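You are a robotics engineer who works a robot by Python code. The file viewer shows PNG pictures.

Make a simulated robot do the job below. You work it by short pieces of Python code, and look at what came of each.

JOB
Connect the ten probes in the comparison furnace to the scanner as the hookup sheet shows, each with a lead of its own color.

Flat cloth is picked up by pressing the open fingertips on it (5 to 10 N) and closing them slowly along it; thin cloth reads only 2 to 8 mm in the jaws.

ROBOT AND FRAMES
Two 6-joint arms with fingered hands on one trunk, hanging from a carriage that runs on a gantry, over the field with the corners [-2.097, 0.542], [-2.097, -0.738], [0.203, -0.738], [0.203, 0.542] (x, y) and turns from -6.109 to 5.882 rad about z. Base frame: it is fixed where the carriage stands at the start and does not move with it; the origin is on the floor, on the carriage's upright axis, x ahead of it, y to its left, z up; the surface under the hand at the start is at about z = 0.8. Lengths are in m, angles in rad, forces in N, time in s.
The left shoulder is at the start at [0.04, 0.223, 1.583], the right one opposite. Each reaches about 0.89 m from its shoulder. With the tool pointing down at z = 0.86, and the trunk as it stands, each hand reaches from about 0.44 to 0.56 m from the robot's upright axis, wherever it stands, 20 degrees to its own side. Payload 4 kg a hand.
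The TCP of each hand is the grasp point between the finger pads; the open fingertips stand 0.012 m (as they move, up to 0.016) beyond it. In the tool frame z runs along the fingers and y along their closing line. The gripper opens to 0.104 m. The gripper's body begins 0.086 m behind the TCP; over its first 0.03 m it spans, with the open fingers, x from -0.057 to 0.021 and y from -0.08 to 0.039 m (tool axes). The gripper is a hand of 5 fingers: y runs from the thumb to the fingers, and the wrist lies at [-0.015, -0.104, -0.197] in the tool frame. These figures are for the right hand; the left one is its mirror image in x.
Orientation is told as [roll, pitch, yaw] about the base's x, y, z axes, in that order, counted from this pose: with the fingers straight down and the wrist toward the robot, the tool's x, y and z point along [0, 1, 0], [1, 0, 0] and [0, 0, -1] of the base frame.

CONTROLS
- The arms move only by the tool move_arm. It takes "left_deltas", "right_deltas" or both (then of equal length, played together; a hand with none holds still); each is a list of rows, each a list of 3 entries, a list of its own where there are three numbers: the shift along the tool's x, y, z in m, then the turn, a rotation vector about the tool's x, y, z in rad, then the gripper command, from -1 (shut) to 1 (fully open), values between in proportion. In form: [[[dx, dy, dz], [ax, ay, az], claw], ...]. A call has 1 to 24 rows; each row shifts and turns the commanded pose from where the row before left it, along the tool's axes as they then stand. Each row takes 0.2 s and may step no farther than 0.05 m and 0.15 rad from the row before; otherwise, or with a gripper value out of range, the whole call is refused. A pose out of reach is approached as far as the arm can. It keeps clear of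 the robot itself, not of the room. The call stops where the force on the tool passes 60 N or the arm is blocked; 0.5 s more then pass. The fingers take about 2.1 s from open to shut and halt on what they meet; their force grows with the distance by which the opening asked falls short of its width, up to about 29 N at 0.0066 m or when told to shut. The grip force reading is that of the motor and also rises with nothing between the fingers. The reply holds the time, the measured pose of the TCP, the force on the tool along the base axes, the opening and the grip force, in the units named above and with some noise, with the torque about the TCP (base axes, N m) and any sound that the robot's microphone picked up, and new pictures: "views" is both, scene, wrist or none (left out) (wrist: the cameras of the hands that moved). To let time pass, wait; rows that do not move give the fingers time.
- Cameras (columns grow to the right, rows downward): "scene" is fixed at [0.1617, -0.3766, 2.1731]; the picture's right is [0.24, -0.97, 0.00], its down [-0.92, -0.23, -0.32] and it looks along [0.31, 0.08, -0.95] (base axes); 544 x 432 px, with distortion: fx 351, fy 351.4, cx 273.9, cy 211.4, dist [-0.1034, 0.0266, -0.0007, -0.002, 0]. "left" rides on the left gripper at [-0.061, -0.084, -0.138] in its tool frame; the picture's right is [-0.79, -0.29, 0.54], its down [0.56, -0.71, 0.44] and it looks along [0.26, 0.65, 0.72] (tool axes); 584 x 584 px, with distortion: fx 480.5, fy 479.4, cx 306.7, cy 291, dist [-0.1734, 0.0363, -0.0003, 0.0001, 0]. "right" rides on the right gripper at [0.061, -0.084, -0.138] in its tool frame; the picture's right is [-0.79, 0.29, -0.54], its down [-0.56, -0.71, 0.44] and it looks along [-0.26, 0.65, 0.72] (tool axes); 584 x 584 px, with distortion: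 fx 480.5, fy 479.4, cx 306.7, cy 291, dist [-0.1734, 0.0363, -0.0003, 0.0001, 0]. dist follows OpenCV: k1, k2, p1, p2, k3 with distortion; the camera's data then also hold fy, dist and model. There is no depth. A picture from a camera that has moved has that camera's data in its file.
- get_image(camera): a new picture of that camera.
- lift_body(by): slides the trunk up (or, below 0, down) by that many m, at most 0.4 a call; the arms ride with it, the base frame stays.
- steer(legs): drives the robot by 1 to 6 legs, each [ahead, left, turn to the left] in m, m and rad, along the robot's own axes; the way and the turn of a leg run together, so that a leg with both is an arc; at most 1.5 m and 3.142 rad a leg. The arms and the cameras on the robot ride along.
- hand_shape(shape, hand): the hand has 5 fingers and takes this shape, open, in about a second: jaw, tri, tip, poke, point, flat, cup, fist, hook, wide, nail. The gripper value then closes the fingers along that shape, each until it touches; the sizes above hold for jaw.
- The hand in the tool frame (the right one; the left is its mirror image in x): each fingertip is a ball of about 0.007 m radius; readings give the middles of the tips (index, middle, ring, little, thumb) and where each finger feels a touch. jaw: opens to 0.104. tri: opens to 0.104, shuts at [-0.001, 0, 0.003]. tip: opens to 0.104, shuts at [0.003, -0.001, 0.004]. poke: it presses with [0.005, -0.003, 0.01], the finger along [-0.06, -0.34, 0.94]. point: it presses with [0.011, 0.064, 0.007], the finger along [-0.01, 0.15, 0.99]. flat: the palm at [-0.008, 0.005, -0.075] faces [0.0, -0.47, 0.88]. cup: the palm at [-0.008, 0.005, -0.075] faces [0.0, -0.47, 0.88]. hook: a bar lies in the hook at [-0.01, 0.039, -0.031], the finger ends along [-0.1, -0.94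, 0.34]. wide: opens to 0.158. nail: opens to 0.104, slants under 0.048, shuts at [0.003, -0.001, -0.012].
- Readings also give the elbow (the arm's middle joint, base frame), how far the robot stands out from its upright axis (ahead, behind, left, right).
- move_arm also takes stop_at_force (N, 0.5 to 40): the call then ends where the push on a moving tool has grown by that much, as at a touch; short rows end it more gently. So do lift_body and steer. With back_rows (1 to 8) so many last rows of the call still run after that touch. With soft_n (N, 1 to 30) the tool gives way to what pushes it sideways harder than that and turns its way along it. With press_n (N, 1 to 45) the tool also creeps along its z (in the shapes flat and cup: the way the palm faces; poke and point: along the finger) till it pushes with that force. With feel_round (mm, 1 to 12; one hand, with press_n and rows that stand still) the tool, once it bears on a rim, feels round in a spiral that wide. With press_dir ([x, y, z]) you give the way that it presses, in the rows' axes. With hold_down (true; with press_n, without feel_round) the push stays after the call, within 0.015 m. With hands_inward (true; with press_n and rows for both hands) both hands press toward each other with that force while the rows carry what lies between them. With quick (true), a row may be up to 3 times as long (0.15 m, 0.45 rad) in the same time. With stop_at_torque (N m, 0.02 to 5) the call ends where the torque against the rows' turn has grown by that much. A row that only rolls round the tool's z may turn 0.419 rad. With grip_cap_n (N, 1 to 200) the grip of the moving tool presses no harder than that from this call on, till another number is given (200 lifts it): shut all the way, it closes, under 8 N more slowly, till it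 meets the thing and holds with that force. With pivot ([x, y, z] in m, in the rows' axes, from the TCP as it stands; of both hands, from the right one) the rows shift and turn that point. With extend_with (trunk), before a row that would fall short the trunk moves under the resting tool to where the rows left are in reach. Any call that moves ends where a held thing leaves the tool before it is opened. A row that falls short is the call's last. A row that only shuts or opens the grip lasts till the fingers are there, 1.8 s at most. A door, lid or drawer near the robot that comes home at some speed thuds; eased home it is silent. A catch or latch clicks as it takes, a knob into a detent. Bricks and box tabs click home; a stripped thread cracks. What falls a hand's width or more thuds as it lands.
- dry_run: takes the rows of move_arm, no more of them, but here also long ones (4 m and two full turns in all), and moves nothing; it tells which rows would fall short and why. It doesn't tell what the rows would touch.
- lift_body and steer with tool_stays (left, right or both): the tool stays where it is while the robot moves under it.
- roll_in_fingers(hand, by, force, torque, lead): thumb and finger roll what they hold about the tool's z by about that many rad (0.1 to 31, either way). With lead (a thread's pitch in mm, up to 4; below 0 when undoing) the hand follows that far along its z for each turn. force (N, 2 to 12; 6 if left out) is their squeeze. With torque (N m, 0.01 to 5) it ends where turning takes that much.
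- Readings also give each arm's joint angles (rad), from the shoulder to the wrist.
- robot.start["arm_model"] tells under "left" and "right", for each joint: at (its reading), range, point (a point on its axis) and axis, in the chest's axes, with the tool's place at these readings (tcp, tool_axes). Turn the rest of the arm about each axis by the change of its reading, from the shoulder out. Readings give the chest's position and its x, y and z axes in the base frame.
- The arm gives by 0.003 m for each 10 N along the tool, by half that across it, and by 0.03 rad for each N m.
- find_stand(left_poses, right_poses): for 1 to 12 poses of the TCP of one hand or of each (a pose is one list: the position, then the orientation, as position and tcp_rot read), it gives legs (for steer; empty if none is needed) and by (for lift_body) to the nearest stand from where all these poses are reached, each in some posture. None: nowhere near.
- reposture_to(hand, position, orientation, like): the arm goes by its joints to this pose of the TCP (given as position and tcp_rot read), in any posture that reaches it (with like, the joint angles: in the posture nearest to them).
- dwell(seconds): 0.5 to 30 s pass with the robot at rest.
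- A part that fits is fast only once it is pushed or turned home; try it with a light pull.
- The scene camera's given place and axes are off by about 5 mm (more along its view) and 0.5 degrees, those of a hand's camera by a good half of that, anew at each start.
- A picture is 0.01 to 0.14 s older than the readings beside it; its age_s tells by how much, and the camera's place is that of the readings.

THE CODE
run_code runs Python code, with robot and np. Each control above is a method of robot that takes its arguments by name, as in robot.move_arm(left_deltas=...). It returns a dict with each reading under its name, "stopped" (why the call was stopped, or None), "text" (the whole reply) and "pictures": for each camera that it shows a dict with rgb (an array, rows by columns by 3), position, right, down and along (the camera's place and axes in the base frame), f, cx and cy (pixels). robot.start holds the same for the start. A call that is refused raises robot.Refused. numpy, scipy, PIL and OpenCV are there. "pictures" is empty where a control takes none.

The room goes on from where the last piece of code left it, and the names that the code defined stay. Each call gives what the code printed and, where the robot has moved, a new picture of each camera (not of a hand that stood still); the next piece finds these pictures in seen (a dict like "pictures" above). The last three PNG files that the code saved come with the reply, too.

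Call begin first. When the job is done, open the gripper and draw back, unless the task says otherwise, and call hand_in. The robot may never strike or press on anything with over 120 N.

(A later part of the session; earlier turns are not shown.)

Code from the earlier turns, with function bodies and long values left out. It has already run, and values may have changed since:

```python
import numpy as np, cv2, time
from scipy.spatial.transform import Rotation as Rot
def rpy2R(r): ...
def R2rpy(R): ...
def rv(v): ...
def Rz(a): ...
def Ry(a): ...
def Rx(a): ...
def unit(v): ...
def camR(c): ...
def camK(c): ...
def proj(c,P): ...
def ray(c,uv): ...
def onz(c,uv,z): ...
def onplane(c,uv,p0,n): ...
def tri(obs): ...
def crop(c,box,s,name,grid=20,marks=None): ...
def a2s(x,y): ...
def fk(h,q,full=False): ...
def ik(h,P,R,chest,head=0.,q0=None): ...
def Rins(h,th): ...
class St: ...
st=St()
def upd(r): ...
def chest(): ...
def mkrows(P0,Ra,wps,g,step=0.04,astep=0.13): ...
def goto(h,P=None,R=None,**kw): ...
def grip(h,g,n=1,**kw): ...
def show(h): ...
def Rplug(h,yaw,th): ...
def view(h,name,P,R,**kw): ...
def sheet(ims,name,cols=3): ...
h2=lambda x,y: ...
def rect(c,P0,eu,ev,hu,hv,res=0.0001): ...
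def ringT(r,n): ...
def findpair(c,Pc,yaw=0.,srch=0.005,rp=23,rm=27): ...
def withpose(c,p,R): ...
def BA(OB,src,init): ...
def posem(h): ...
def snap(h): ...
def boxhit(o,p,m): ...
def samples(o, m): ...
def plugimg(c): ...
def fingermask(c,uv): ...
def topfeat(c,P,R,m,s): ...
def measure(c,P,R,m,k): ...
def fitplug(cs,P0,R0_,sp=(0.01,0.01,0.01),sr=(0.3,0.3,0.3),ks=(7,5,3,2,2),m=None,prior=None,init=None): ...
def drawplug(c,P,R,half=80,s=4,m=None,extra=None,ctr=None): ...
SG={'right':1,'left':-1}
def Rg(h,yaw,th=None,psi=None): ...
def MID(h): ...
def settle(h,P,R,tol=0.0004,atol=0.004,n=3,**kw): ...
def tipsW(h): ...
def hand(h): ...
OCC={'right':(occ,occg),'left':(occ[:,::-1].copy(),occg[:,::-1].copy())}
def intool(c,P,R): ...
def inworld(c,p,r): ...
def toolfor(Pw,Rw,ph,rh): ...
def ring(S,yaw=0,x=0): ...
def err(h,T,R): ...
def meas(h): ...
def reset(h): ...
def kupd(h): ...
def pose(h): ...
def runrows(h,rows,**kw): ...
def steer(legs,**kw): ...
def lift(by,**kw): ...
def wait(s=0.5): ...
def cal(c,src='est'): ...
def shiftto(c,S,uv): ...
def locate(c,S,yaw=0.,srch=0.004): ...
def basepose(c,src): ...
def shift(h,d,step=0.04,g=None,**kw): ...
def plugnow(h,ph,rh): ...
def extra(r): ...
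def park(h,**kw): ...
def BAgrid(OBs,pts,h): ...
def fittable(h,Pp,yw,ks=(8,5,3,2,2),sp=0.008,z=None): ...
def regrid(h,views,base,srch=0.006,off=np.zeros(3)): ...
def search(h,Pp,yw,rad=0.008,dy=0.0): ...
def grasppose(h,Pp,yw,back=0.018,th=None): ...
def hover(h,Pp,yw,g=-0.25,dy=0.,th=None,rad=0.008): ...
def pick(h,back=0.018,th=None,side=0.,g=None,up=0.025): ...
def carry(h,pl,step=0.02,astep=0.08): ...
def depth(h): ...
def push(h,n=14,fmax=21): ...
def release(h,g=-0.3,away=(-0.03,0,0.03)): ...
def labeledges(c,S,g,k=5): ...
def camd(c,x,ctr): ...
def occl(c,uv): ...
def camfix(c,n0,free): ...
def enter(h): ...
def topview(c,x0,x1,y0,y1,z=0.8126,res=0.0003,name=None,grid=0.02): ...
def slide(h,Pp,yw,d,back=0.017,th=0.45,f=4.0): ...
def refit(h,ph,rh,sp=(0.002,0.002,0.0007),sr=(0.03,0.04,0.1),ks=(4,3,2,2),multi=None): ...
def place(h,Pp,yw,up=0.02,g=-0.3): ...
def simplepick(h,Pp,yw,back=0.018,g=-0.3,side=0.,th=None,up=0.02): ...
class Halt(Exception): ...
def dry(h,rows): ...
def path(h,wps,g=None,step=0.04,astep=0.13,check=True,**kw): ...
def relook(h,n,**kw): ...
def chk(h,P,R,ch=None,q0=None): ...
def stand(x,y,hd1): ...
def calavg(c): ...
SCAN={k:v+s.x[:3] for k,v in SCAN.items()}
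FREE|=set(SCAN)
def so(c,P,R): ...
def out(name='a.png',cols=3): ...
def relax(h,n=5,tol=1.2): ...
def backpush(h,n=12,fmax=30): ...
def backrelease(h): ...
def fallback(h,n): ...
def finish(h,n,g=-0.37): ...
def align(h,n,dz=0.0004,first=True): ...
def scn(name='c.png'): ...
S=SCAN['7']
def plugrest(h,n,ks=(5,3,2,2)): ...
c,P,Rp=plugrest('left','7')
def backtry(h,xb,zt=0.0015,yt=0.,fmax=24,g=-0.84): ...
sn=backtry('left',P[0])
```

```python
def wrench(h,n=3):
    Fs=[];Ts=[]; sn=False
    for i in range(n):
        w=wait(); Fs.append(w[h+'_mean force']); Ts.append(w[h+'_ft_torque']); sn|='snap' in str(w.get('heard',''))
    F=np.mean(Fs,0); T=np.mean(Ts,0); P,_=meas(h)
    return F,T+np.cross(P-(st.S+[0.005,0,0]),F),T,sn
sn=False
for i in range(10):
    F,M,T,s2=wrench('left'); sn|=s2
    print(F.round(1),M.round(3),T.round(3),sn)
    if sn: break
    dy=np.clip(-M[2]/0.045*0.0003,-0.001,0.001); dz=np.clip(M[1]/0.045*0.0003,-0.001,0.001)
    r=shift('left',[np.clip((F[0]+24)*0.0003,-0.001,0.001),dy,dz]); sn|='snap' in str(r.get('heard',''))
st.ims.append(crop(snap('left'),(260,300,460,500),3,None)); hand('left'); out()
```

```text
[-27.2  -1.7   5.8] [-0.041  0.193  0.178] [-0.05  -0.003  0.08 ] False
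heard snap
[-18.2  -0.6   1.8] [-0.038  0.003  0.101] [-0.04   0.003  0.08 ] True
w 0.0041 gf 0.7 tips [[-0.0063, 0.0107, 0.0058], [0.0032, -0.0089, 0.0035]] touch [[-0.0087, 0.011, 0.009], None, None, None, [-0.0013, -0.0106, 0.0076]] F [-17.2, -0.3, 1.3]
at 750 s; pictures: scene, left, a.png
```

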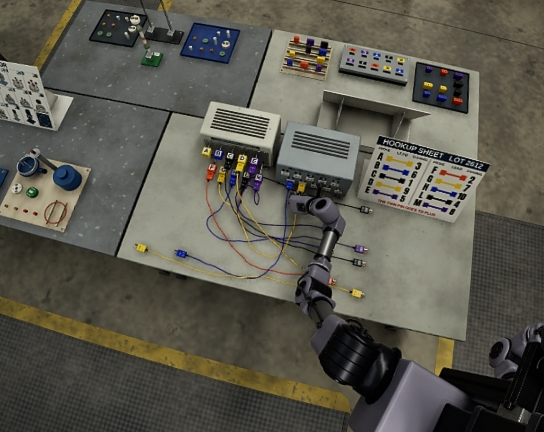

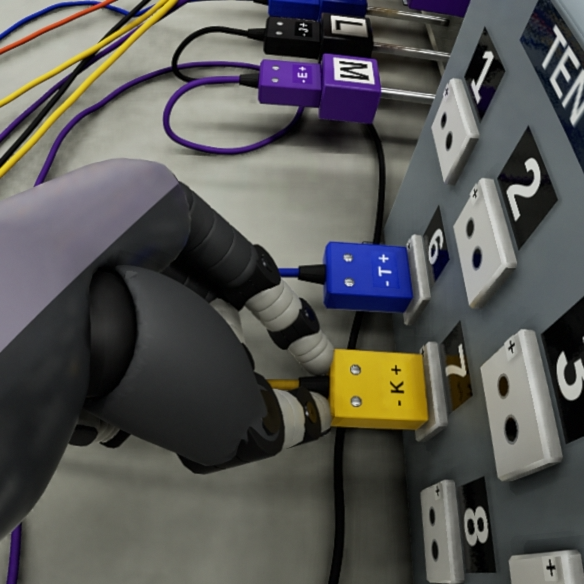

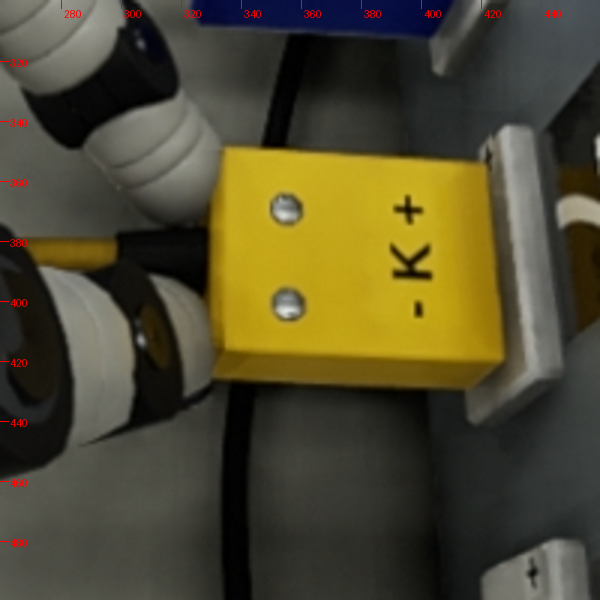

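```python
def mpush(h,L,fmax,n=22,lim=None):
    hold=0
    for i in range(n):
        F,M,T,sn=wrench(h,2)
        d=depth(h)*1000
        print('  ',d.round(1) if lim else '',F.round(1),M.round(2),'SNAP' if sn else '')
        if sn: return True
        if lim and d[0]>lim: return False
        g=0.00028*(1 if F[0]<-3 else 0.5)
        dy=np.clip(-M[2]/L*g,-0.001,0.001); dz=np.clip(M[1]/L*g,-0.001,0.001)
        big=np.hypot(M[1],M[2])>0.09
        if F[0]<-fmax: dx=0.; hold+=1
        else: dx=0.0008 if (big and F[0]<-8) else (0.002 if F[0]>-12 else 0.0013)
        if hold>4: return False
        r=shift(h,[dx,dy,dz],step=0.0012,stop_at_force=14)
        if 'snap' in str(r.get('heard','')): print('   SNAP',wait()[h+'_mean force']); return True
    return False
def push(h,fmax=16): return mpush(h,0.026,fmax,lim=3.5)
def backpush(h,n=22,fmax=22): return mpush(h,0.045,fmax,n=max(n,22))
def fallback(h,n):
    for i in range(6):
        f=np.array(wait()[h+'_mean force'])
        if np.abs(f).max()<1.8: break
        shift(h,np.clip(f*np.array([0.0005,0.0003,0.0003]),-0.004,0.004))
    grip(h,-0.37,2); wait(); hand(h)
    c,P,Rp=plugrest(h,n); st.ims.append(drawplug(c,P,Rp,half=100,s=3))
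    if (P-st.S)[0]<-0.009: print('check'); return False
    shift(h,[-0.02,0,0.004],step=0.005,stop_at_force=3)
    sn=backtry(h,P[0],zt=0.001,fmax=22)
    if sn: backrelease(h)
    return sn
backrelease('left'); FREE.discard('7'); st.ims=[]
goto('left',[0.6,-0.5,0.95],Rg('left',-0.7))
sc=hover('left',[0.480,-0.648],-1.57,dy=0.15,g=-0.25)
S=SCAN['1']
if sc>70 and pick('left',back=0.019,up=0.03) and st.inl>0.7:
    carry('left',[([0.50,-0.62,0.90],-1.45),([0.56,-0.50,0.96],-0.9),([0.62,-0.36,0.96],-0.3),(S+[-0.07,0,0.025],0)]); print(wait()['left_mean force'])
    align('left','1'); print(enter('left'))
out(); scn()
```

```text
w 0.0286 gf 0.1 tips [[-0.0067, 0.0217, 0.0045], [-0.0006, -0.0231, 0.0023]] touch None F [-0.5, -0.5, 0.6]
 search [ 0.4798 -0.6491  0.8064] -1.585 score 92 inl 0.86 2
 table fit [ 0.4798 -0.6491  0.8063] [ 0.    -0.    -1.581] inl 0.91 69 2
STOPPED: stopped in row 7 (left hand): the force on the tool changed by as much as was asked; the commanded pose now lies on the row's line, as far along as the tool got
 tips z [0.8092 0.8111] [[-0.0033, 0.0269, 0.012], None, None, None, None]
 tcp z 0.8111 free z 0.8071
 inhand d [-2.4 -2.2  0. ] [ 0.7  0.1 -7.7] inl 0.91 58
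w 0.0184 gf 29.4 tips [[-0.0069, 0.0155, 0.0041], [0.0008, -0.0172, 0.0022]] touch [[-0.0062, 0.0121, 0.0042], None, None, None, [-0.0003, -0.0134, 0.0019]] F [-0.3, 0.4, -0.9]
 inhand d [1.1 1.9 0.1] [ 0.3 -0.3  4.3] inl 0.92 60
[0.23, -0.34, -0.12]
 inhand [0.2 0.4 0. ] [ 0.1 -0.   1.3] inl 0.98 47 camfix [-0.5 -0.4  1.5] [0.1 0.  0.1] labels 0 holes 4 med 0.02
 inhand [0.2 0.4 0. ] [ 0.1 -0.   1.2] inl 0.90 49 camfix [-0.4  0.3  1.1] [0.1 0.  0. ] labels 0 holes 4 med 0.03
   tip to hole [ 6.7 -0.9 -0.2] [ 0.1  0.  -0. ]
 inhand [0.2 0.4 0. ] [ 0.1 -0.   1.2] inl 0.86 50 camfix [-0.2 -0.2  1.3] [-0.1  0.   0. ] labels 0 holes 4 med 0.11
   tip to hole [ 6.7  0.2 -0.3] [ 0.2  0.  -0.1]
 inhand d [-0.2  0.2  0.1] [0.4 0.8 0.9] inl 0.76 59
 entered [-9.3 -0.1  0.4] [-3.18, -0.35, -0.14] seen [-9.5  0.1  0.5]
True
at 782 s; pictures: scene, left, a.png, c.png
```

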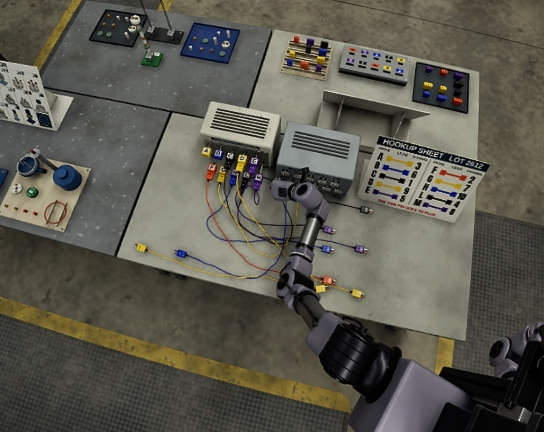

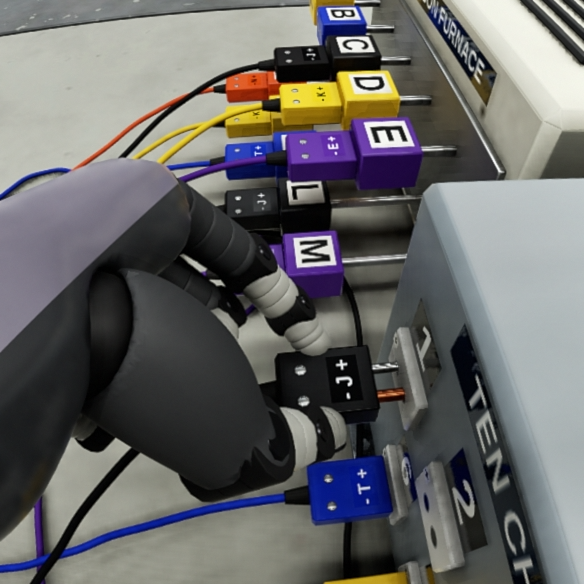

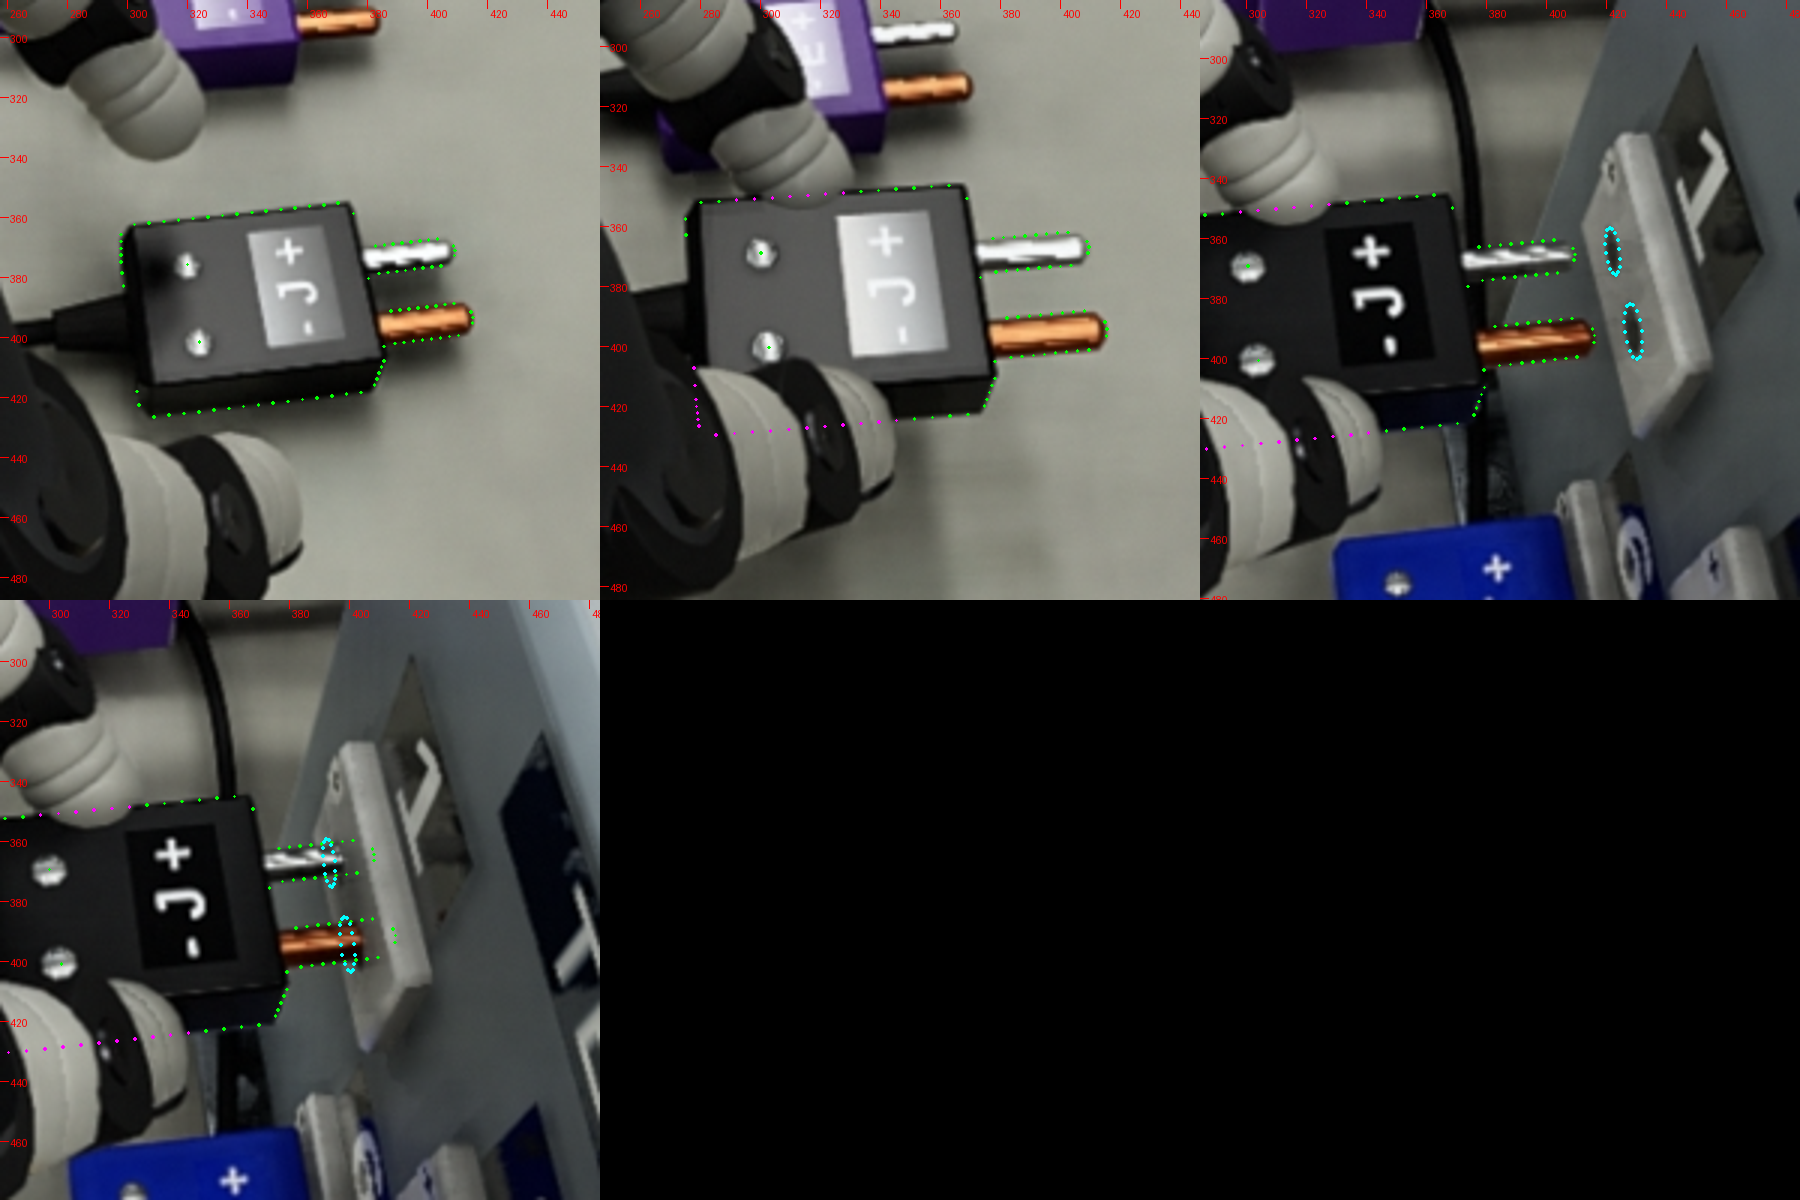

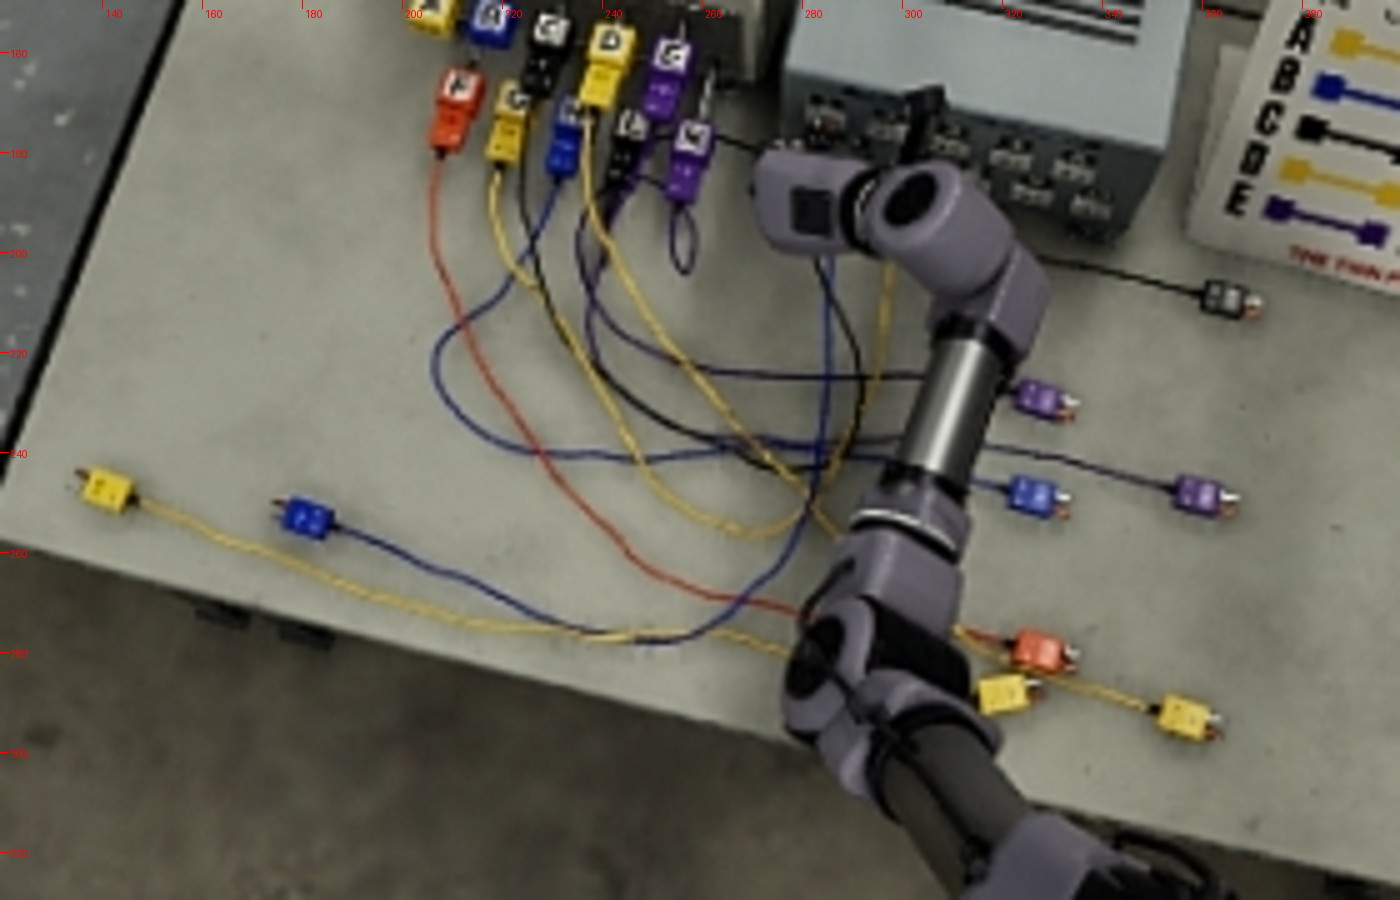

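```python
if finish('left','1'):
    goto('left',[0.6,-0.40,0.97],Rg('left',-0.6))
    sc=hover('left',[0.584,-0.508],-1.57,dy=0.15,g=-0.25)
out(); scn()
```

```text
[-10.3   0.8  -0.2] [-3.1 -0.  -0.1] [ 0.   -0.04  0.04] 
   [-10.1  -0.2   0.1] [-4.2  0.2  0.2] [-0.01 -0.02  0.  ] 
   [-8.  -0.4  0.4] [-3.3  1.  -0.4] [ 0.   -0.03 -0.  ] 
   [-6.5 -0.5  0.4] [-5.5 -0.4 -0.2] [ 0.08 -0.03  0.03] 
   [-5.2  0.4  0.2] [-6.3  0.5  0.7] [-0.01 -0.02  0.01] 
   [-4.  -0.3  0.2] [-9.5  0.9  1.2] [-0.01 -0.01  0.03] 
   [-2.9  0.1  0.3] [-12.    0.5   2.7] [-0.01  0.03  0.01] 
   [-2.7 -0.   0.3] [-12.8   0.6   2.7] [ 0.02  0.03 -0.04] 
heard snap
   SNAP [-9.61, -0.5, 1.95]
 pull [4.07, 1.78, -0.43]
w 0.0346 gf 0.0 tips [[-0.008, 0.0214, 0.0037], [0.0005, -0.0247, 0.0023]] touch None F [-0.2, 0.1, 1.2]
DONE 1
 search [ 0.5817 -0.5083  0.8064] -1.663 score 97 inl 0.95 2
at 810 s; pictures: scene, left, a.png, c.png
```

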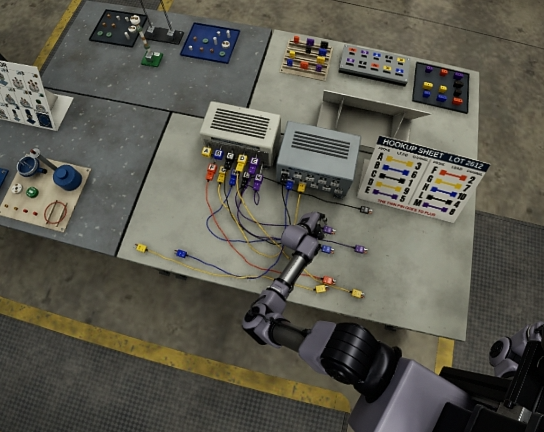

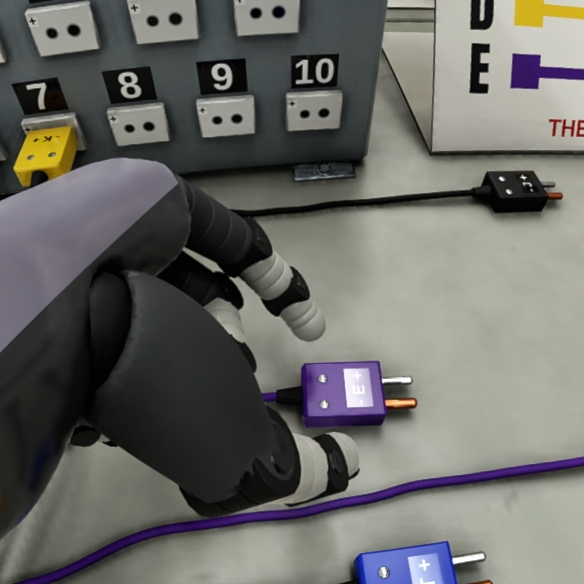

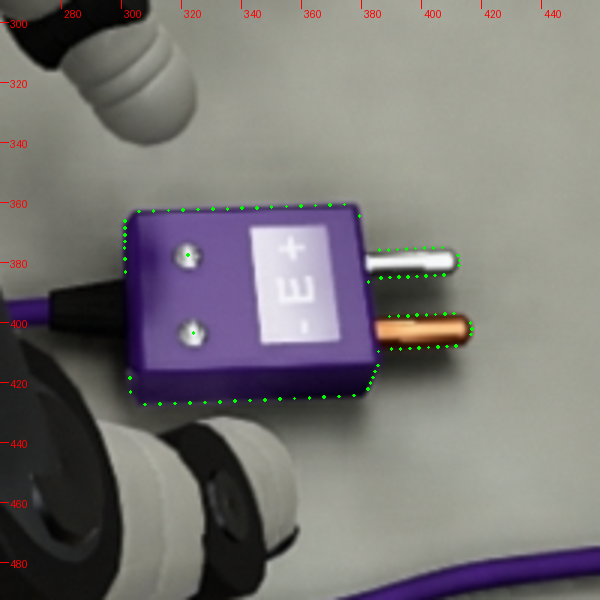

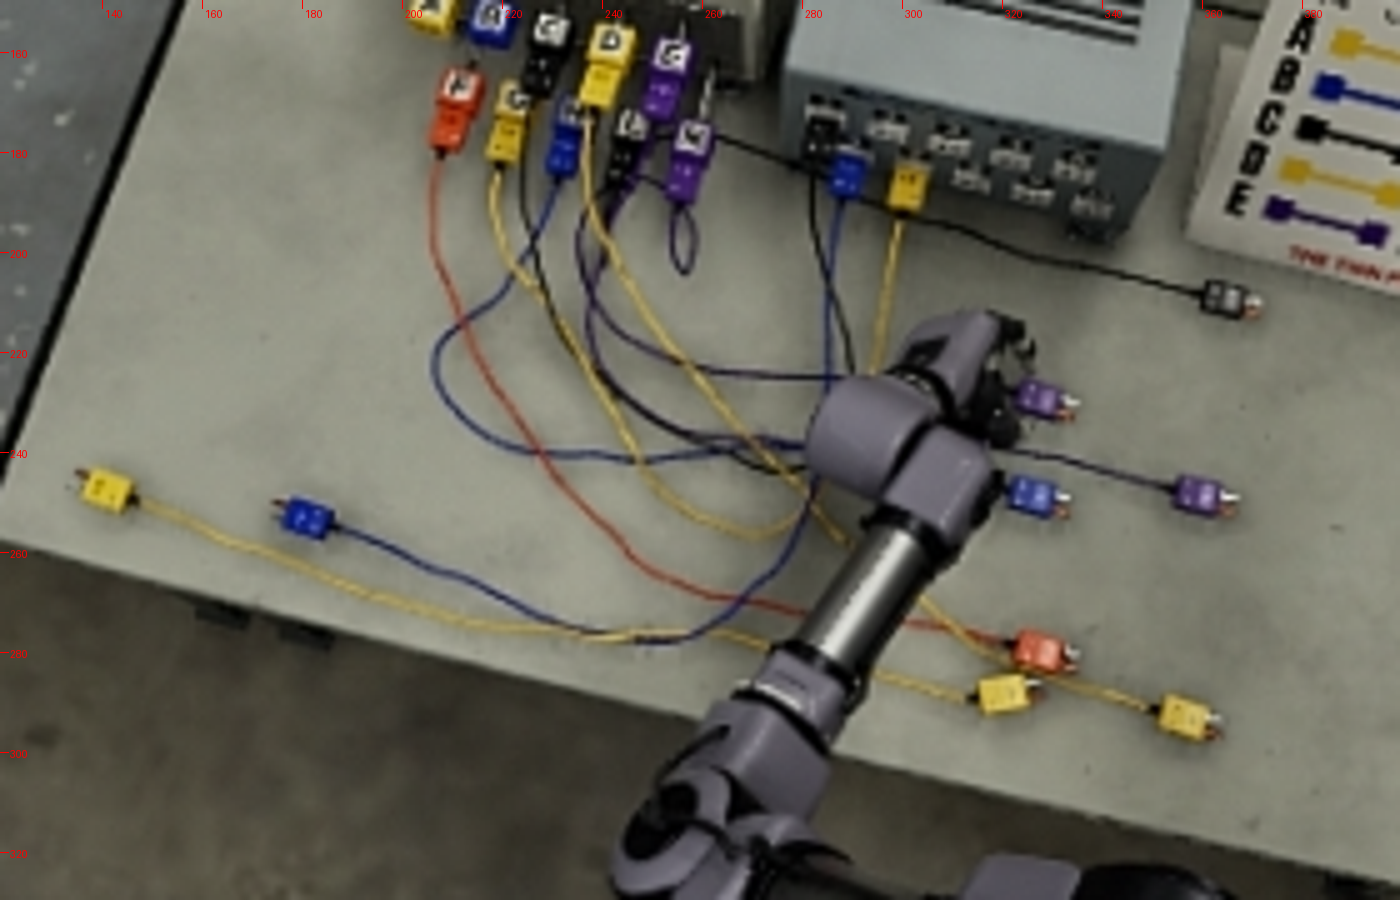

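```python
S=SCAN['8']
if pick('left',back=0.019,up=0.03) and st.inl>0.7:
    carry('left',[([0.60,-0.49,0.87],-1.2),([0.64,-0.44,0.88],-0.5),(S+[-0.06,-0.01,0.025],-0.1)]); print(wait()['left_mean force'])
    align('left','8')
    if enter('left') and finish('left','8'):
        goto('left',[0.58,-0.52,0.95],Rg('left',-0.8))
        goto('left',[0.42,-0.58,0.90],Rg('left',-1.5)); wait()
        topview(cal(snap('left')),0.31,0.47,-0.70,-0.44,res=0.0002,name='b.png')
out(); scn()
```

```text
table fit [ 0.5826 -0.5077  0.8064] [ 0.     0.    -1.658] inl 0.94 62 2
STOPPED: stopped in row 7 (left hand): the force on the tool changed by as much as was asked; the commanded pose now lies on the row's line, as far along as the tool got
 tips z [0.8099 0.8122] [[-0.0044, 0.0264, 0.0122], None, None, None, None]
 tcp z 0.8118 free z 0.8079
 inhand d [-0.8 -2.   0.1] [ 0.3 -0.  -2.1] inl 0.90 60
w 0.0209 gf 13.3 tips [[-0.0067, 0.0154, 0.0044], [-0.0005, -0.0193, 0.0022]] touch [[-0.0062, 0.0106, 0.0037], None, None, None, [-0.0015, -0.0139, 0.0028]] F [0.1, 0.1, -0.7]
 inhand d [0.3 0.7 0.2] [0.2 0.2 1.3] inl 0.98 66
[0.19, -0.19, -0.35]
 inhand [0.  0.  0.1] [0.  0.2 0.4] inl 0.88 51 camfix [ 0.  -1.2  0.8] [-0.1  0.  -0.1] labels 0 holes 10 med 0.07
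 inhand [-0.   0.1  0. ] [0.  0.1 0.5] inl 0.87 39 camfix [-0.2 -0.1  0.6] [ 0.1 -0.1  0.1] labels 0 holes 10 med 0.09
   tip to hole [ 7.4 -1.3 -0.1] [ 0.1 -0.1  0.1]
 inhand [-0.   0.1  0. ] [0.  0.1 0.5] inl 0.95 42 camfix [ 0.2 -0.3  0.6] [ 0.1 -0.1  0.1] labels 0 holes 10 med 0.10
   tip to hole [ 7.1 -0.2  0. ] [ 0.2 -0.1  0.2]
 inhand d [-1.3 -0.4 -0. ] [ 0.4  1.8 -2.7] inl 0.75 53
 entered [-9.4  0.3  0.7] [-1.62, 0.61, -0.6] seen [-10.8  -0.    0.6]
   [-9.4  0.8  1.5] [-1.5  1.4 -0.3] [-0.01 -0.01 -0.03] 
   [-7.2  0.4  1.7] [-2.8  0.6 -0.4] [ 0.   -0.01 -0.01] 
   [-6.6  0.3 -0.3] [-3.1  0.2  0.3] [-0.01  0.01 -0.02] 
   [-5.4  0.3 -0.8] [-5.2 -1.3  0.8] [ 0.01 -0.01  0.01] 
   [-3.6 -0.5 -0.5] [-6.6 -0.2  1. ] [ 0.03 -0.01  0.01] 
   [-3.4 -0.4 -1.1] [-9.2 -0.8  2.1] [ 0.02  0.03 -0.01] 
   [-2.8  0.6 -0.1] [-11.8  -0.9   2.5] [0.04 0.   0.02] 
heard snap
   SNAP [-8.7, 0.1, 1.14]
 pull [2.16, -0.6, -1.8]
w 0.033 gf 0.0 tips [[-0.0067, 0.0219, 0.0037], [0.0001, -0.0245, 0.003]] touch None F [0.8, 0.2, -0.1]
DONE 8
at 857 s; pictures: scene, left, b.png, a.png, c.png
```

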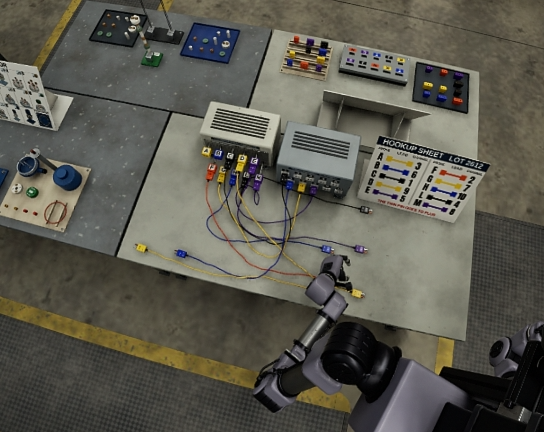

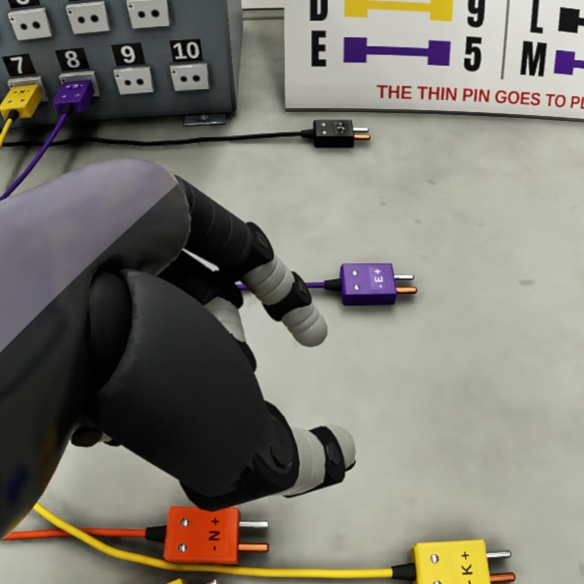

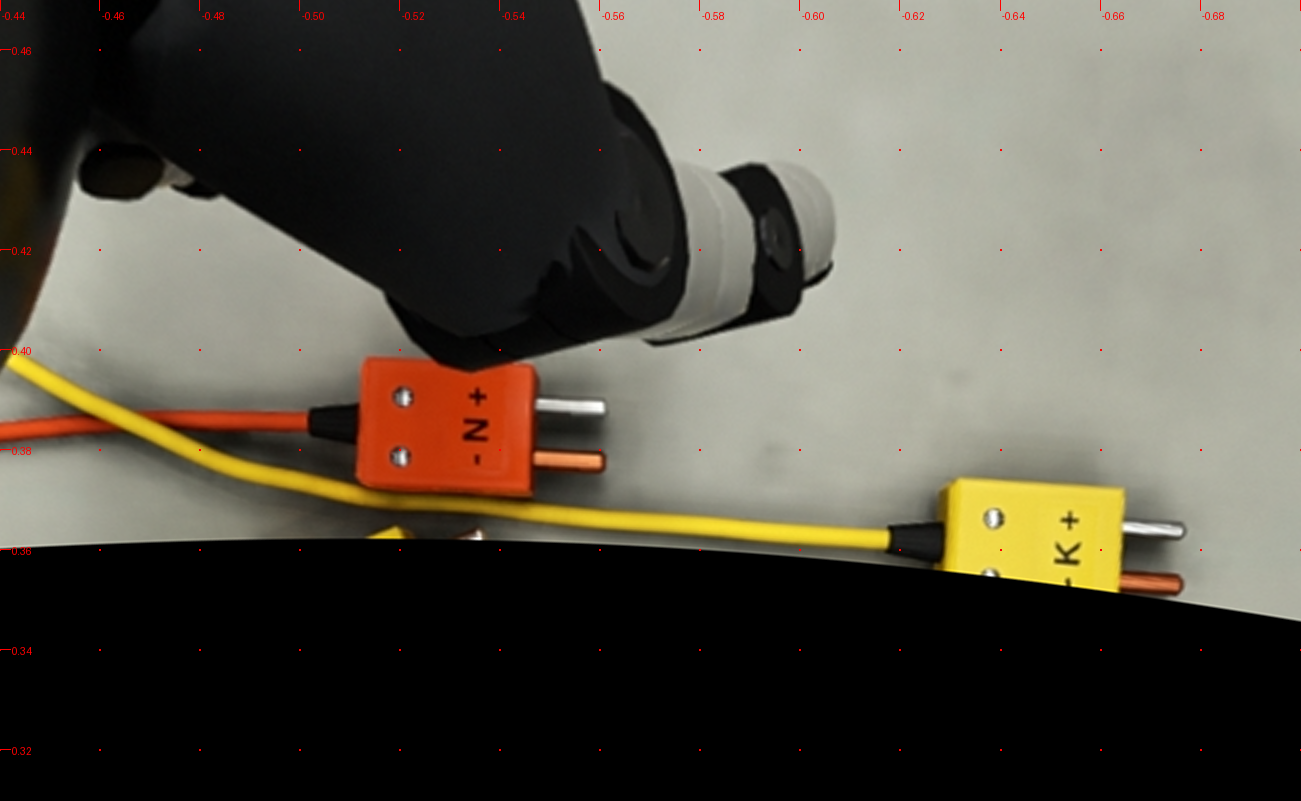

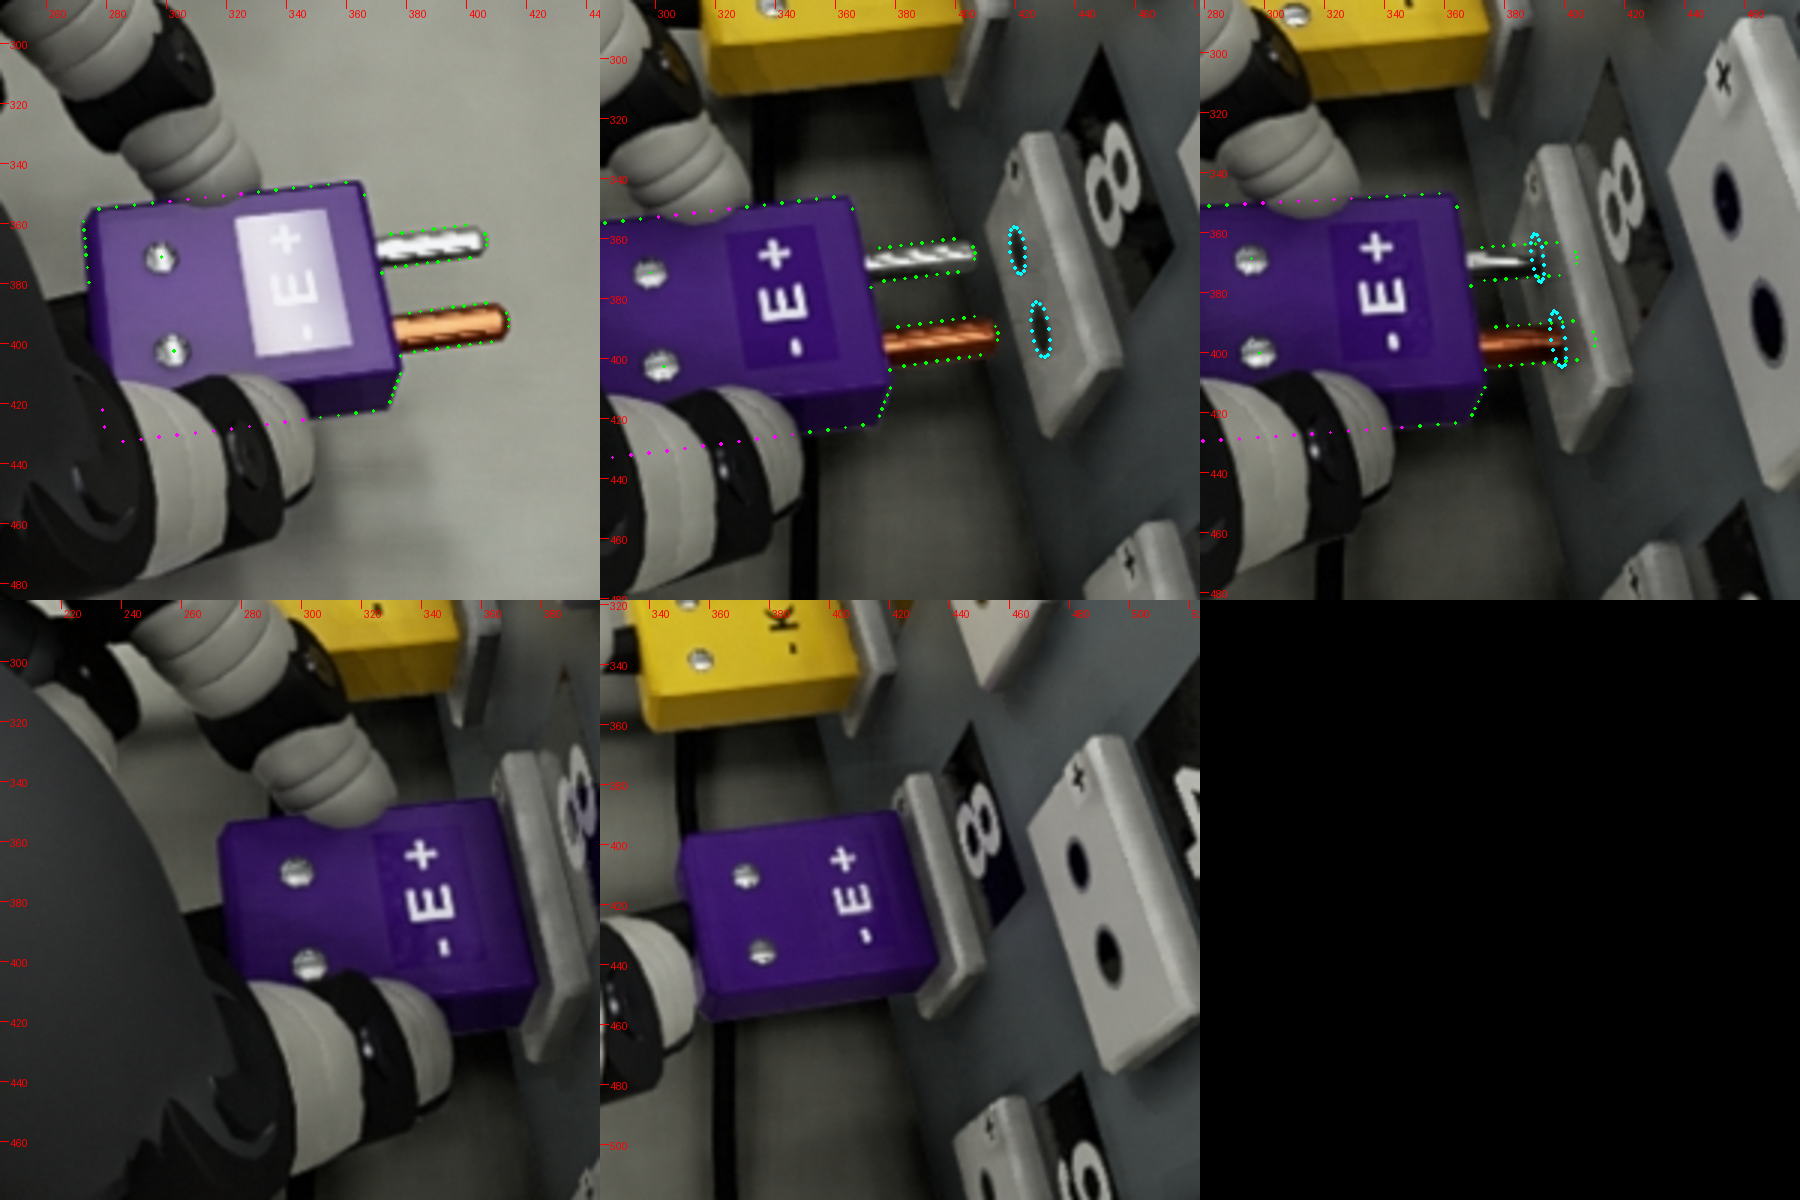

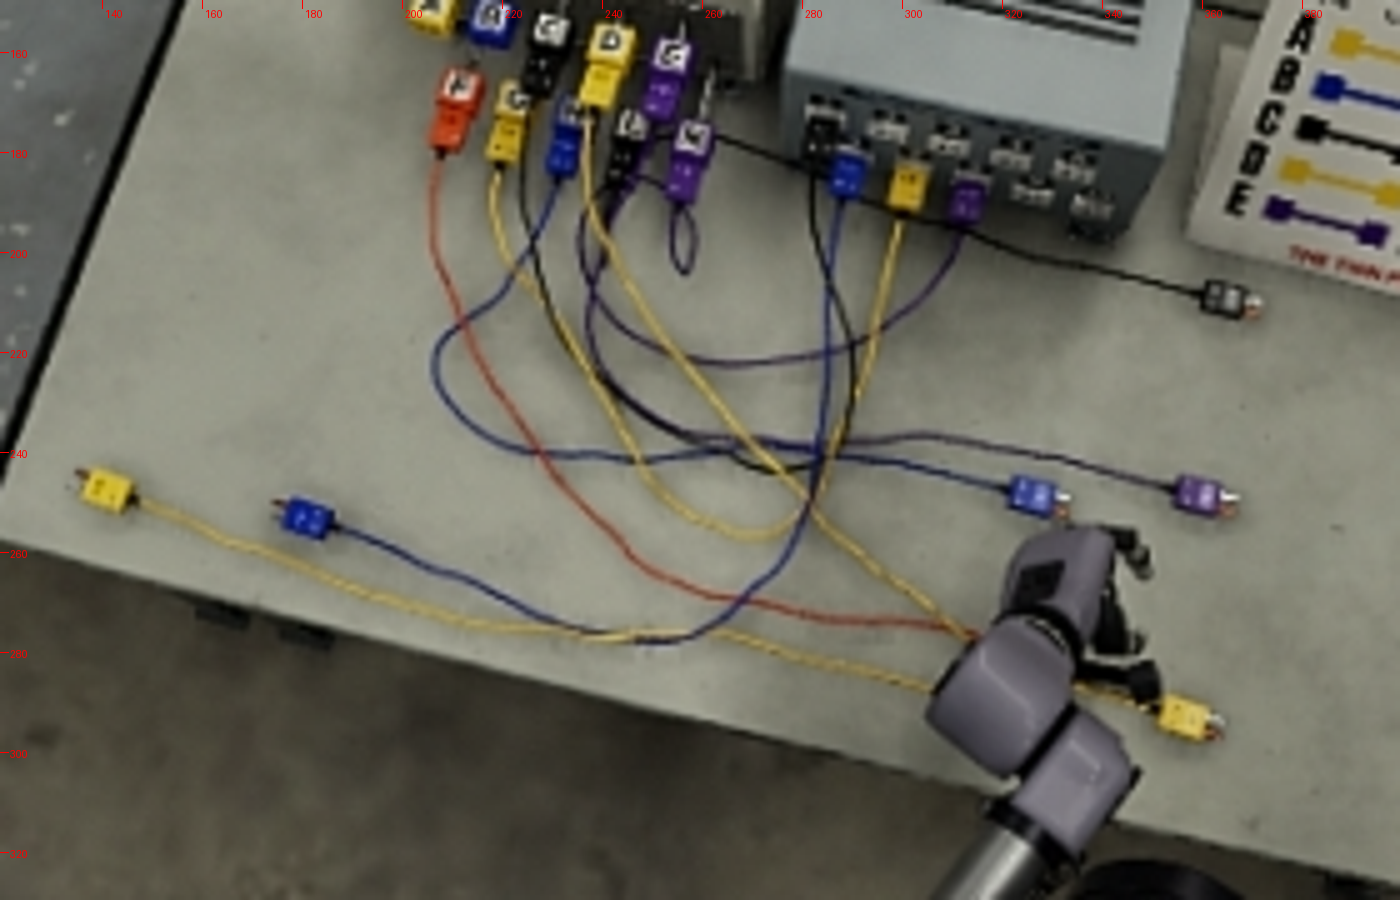

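```python
S=SCAN['9']
sc=hover('left',[0.359,-0.665],-1.6,dy=0.12,g=-0.25)
if sc>70 and pick('left',back=0.019,up=0.03) and st.inl>0.7:
    carry('left',[([0.39,-0.63,0.91],-1.55),([0.49,-0.55,0.95],-1.1),([0.58,-0.48,0.92],-0.5),(S+[-0.07,-0.01,0.03],-0.1)]); print(wait()['left_mean force'])
    align('left','9')
    if enter('left') and finish('left','9'):
        goto('left',[0.56,-0.55,0.95],Rg('left',-0.8))
        goto('left',[0.37,-0.49,0.89],Rg('left',-1.5)); wait()
        topview(cal(snap('left')),0.30,0.44,-0.62,-0.44,res=0.0002,name='b.png')
out(); scn()
```

```text
search [ 0.3592 -0.6649  0.8063] -1.63 score 99 inl 0.99 2
 table fit [ 0.3592 -0.6652  0.8063] [ 0.     0.    -1.632] inl 1.00 70 2
STOPPED: stopped in row 6 (left hand): the force on the tool changed by as much as was asked; the commanded pose now lies on the row's line, as far along as the tool got
 tips z [0.8087 0.8106] [[-0.0039, 0.0278, 0.0119], None, None, None, None]
 tcp z 0.8104 free z 0.8075
 inhand d [-1.9 -2.1  0. ] [ 1.   0.3 -6.2] inl 0.98 57
w 0.0177 gf 29.3 tips [[-0.0069, 0.0147, 0.0044], [0.001, -0.0174, 0.002]] touch [[-0.006, 0.0123, 0.0041], None, None, None, [-0.0002, -0.0127, 0.0016]] F [-0.7, -0.1, 0.0]
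 inhand d [0.9 1.3 0.1] [0.3 0.4 3.5] inl 0.98 65
[-0.13, 0.04, -0.21]
 inhand [0.3 0.8 0. ] [-0.  -0.   2.1] inl 0.92 53 camfix [ 0.  -1.2  1.6] [ 0. -0. -0.] labels 0 holes 12 med 0.09
 inhand [0.3 0.8 0. ] [-0.  -0.   2.1] inl 0.90 40 camfix [-0.2 -1.2  1.6] [ 0.  -0.3  0.1] labels 0 holes 12 med 0.13
   tip to hole [ 7.   0.1 -0.3] [ 0.  -0.2  0.2]
 inhand d [-0.5 -0.1  0. ] [ 0.3  0.8 -0.6] inl 0.82 50
 entered [-9.5 -0.2  0.9] [-2.39, 1.13, -0.06] seen [-10.   -0.3   0.9]
   [-10.8  -1.2   1.7] [-2.4  1.1 -0.5] [-0.01 -0.03  0.01] 
   [-10.2  -2.7   1.6] [-4.4  1.5 -0.4] [ 0.05 -0.04 -0.03] 
   [-8.2 -1.5  0.4] [-3.8  0.3  0.4] [0.04 0.01 0.02] 
   [-6.8 -1.9  1.2] [-3.5  1.9  0.2] [ 0.    0.01 -0.01] 
   [-6.2 -1.1  0.6] [-6.6  2.2  1.6] [ 0.    0.02 -0.04] 
   [-4.  -0.1  0.8] [-8.4  1.2  1.6] [0.03 0.02 0.  ] 
   [-4.  -0.4  1.1] [-11.5   0.1   3. ] [ 0.03  0.05 -0.02] 
   [-4.1 -2.   1.1] [-13.7   0.4   4. ] [ 0.02  0.06 -0.01] 
heard snap
   SNAP [-9.41, -0.53, 0.77]
 pull [3.4, 0.66, -2.66]
w 0.0326 gf 0.1 tips [[-0.0076, 0.022, 0.0042], [0.0001, -0.0251, 0.0033]] touch None F [0.1, -0.1, -0.9]
DONE 9
at 907 s; pictures: scene, left, b.png, a.png, c.png
```

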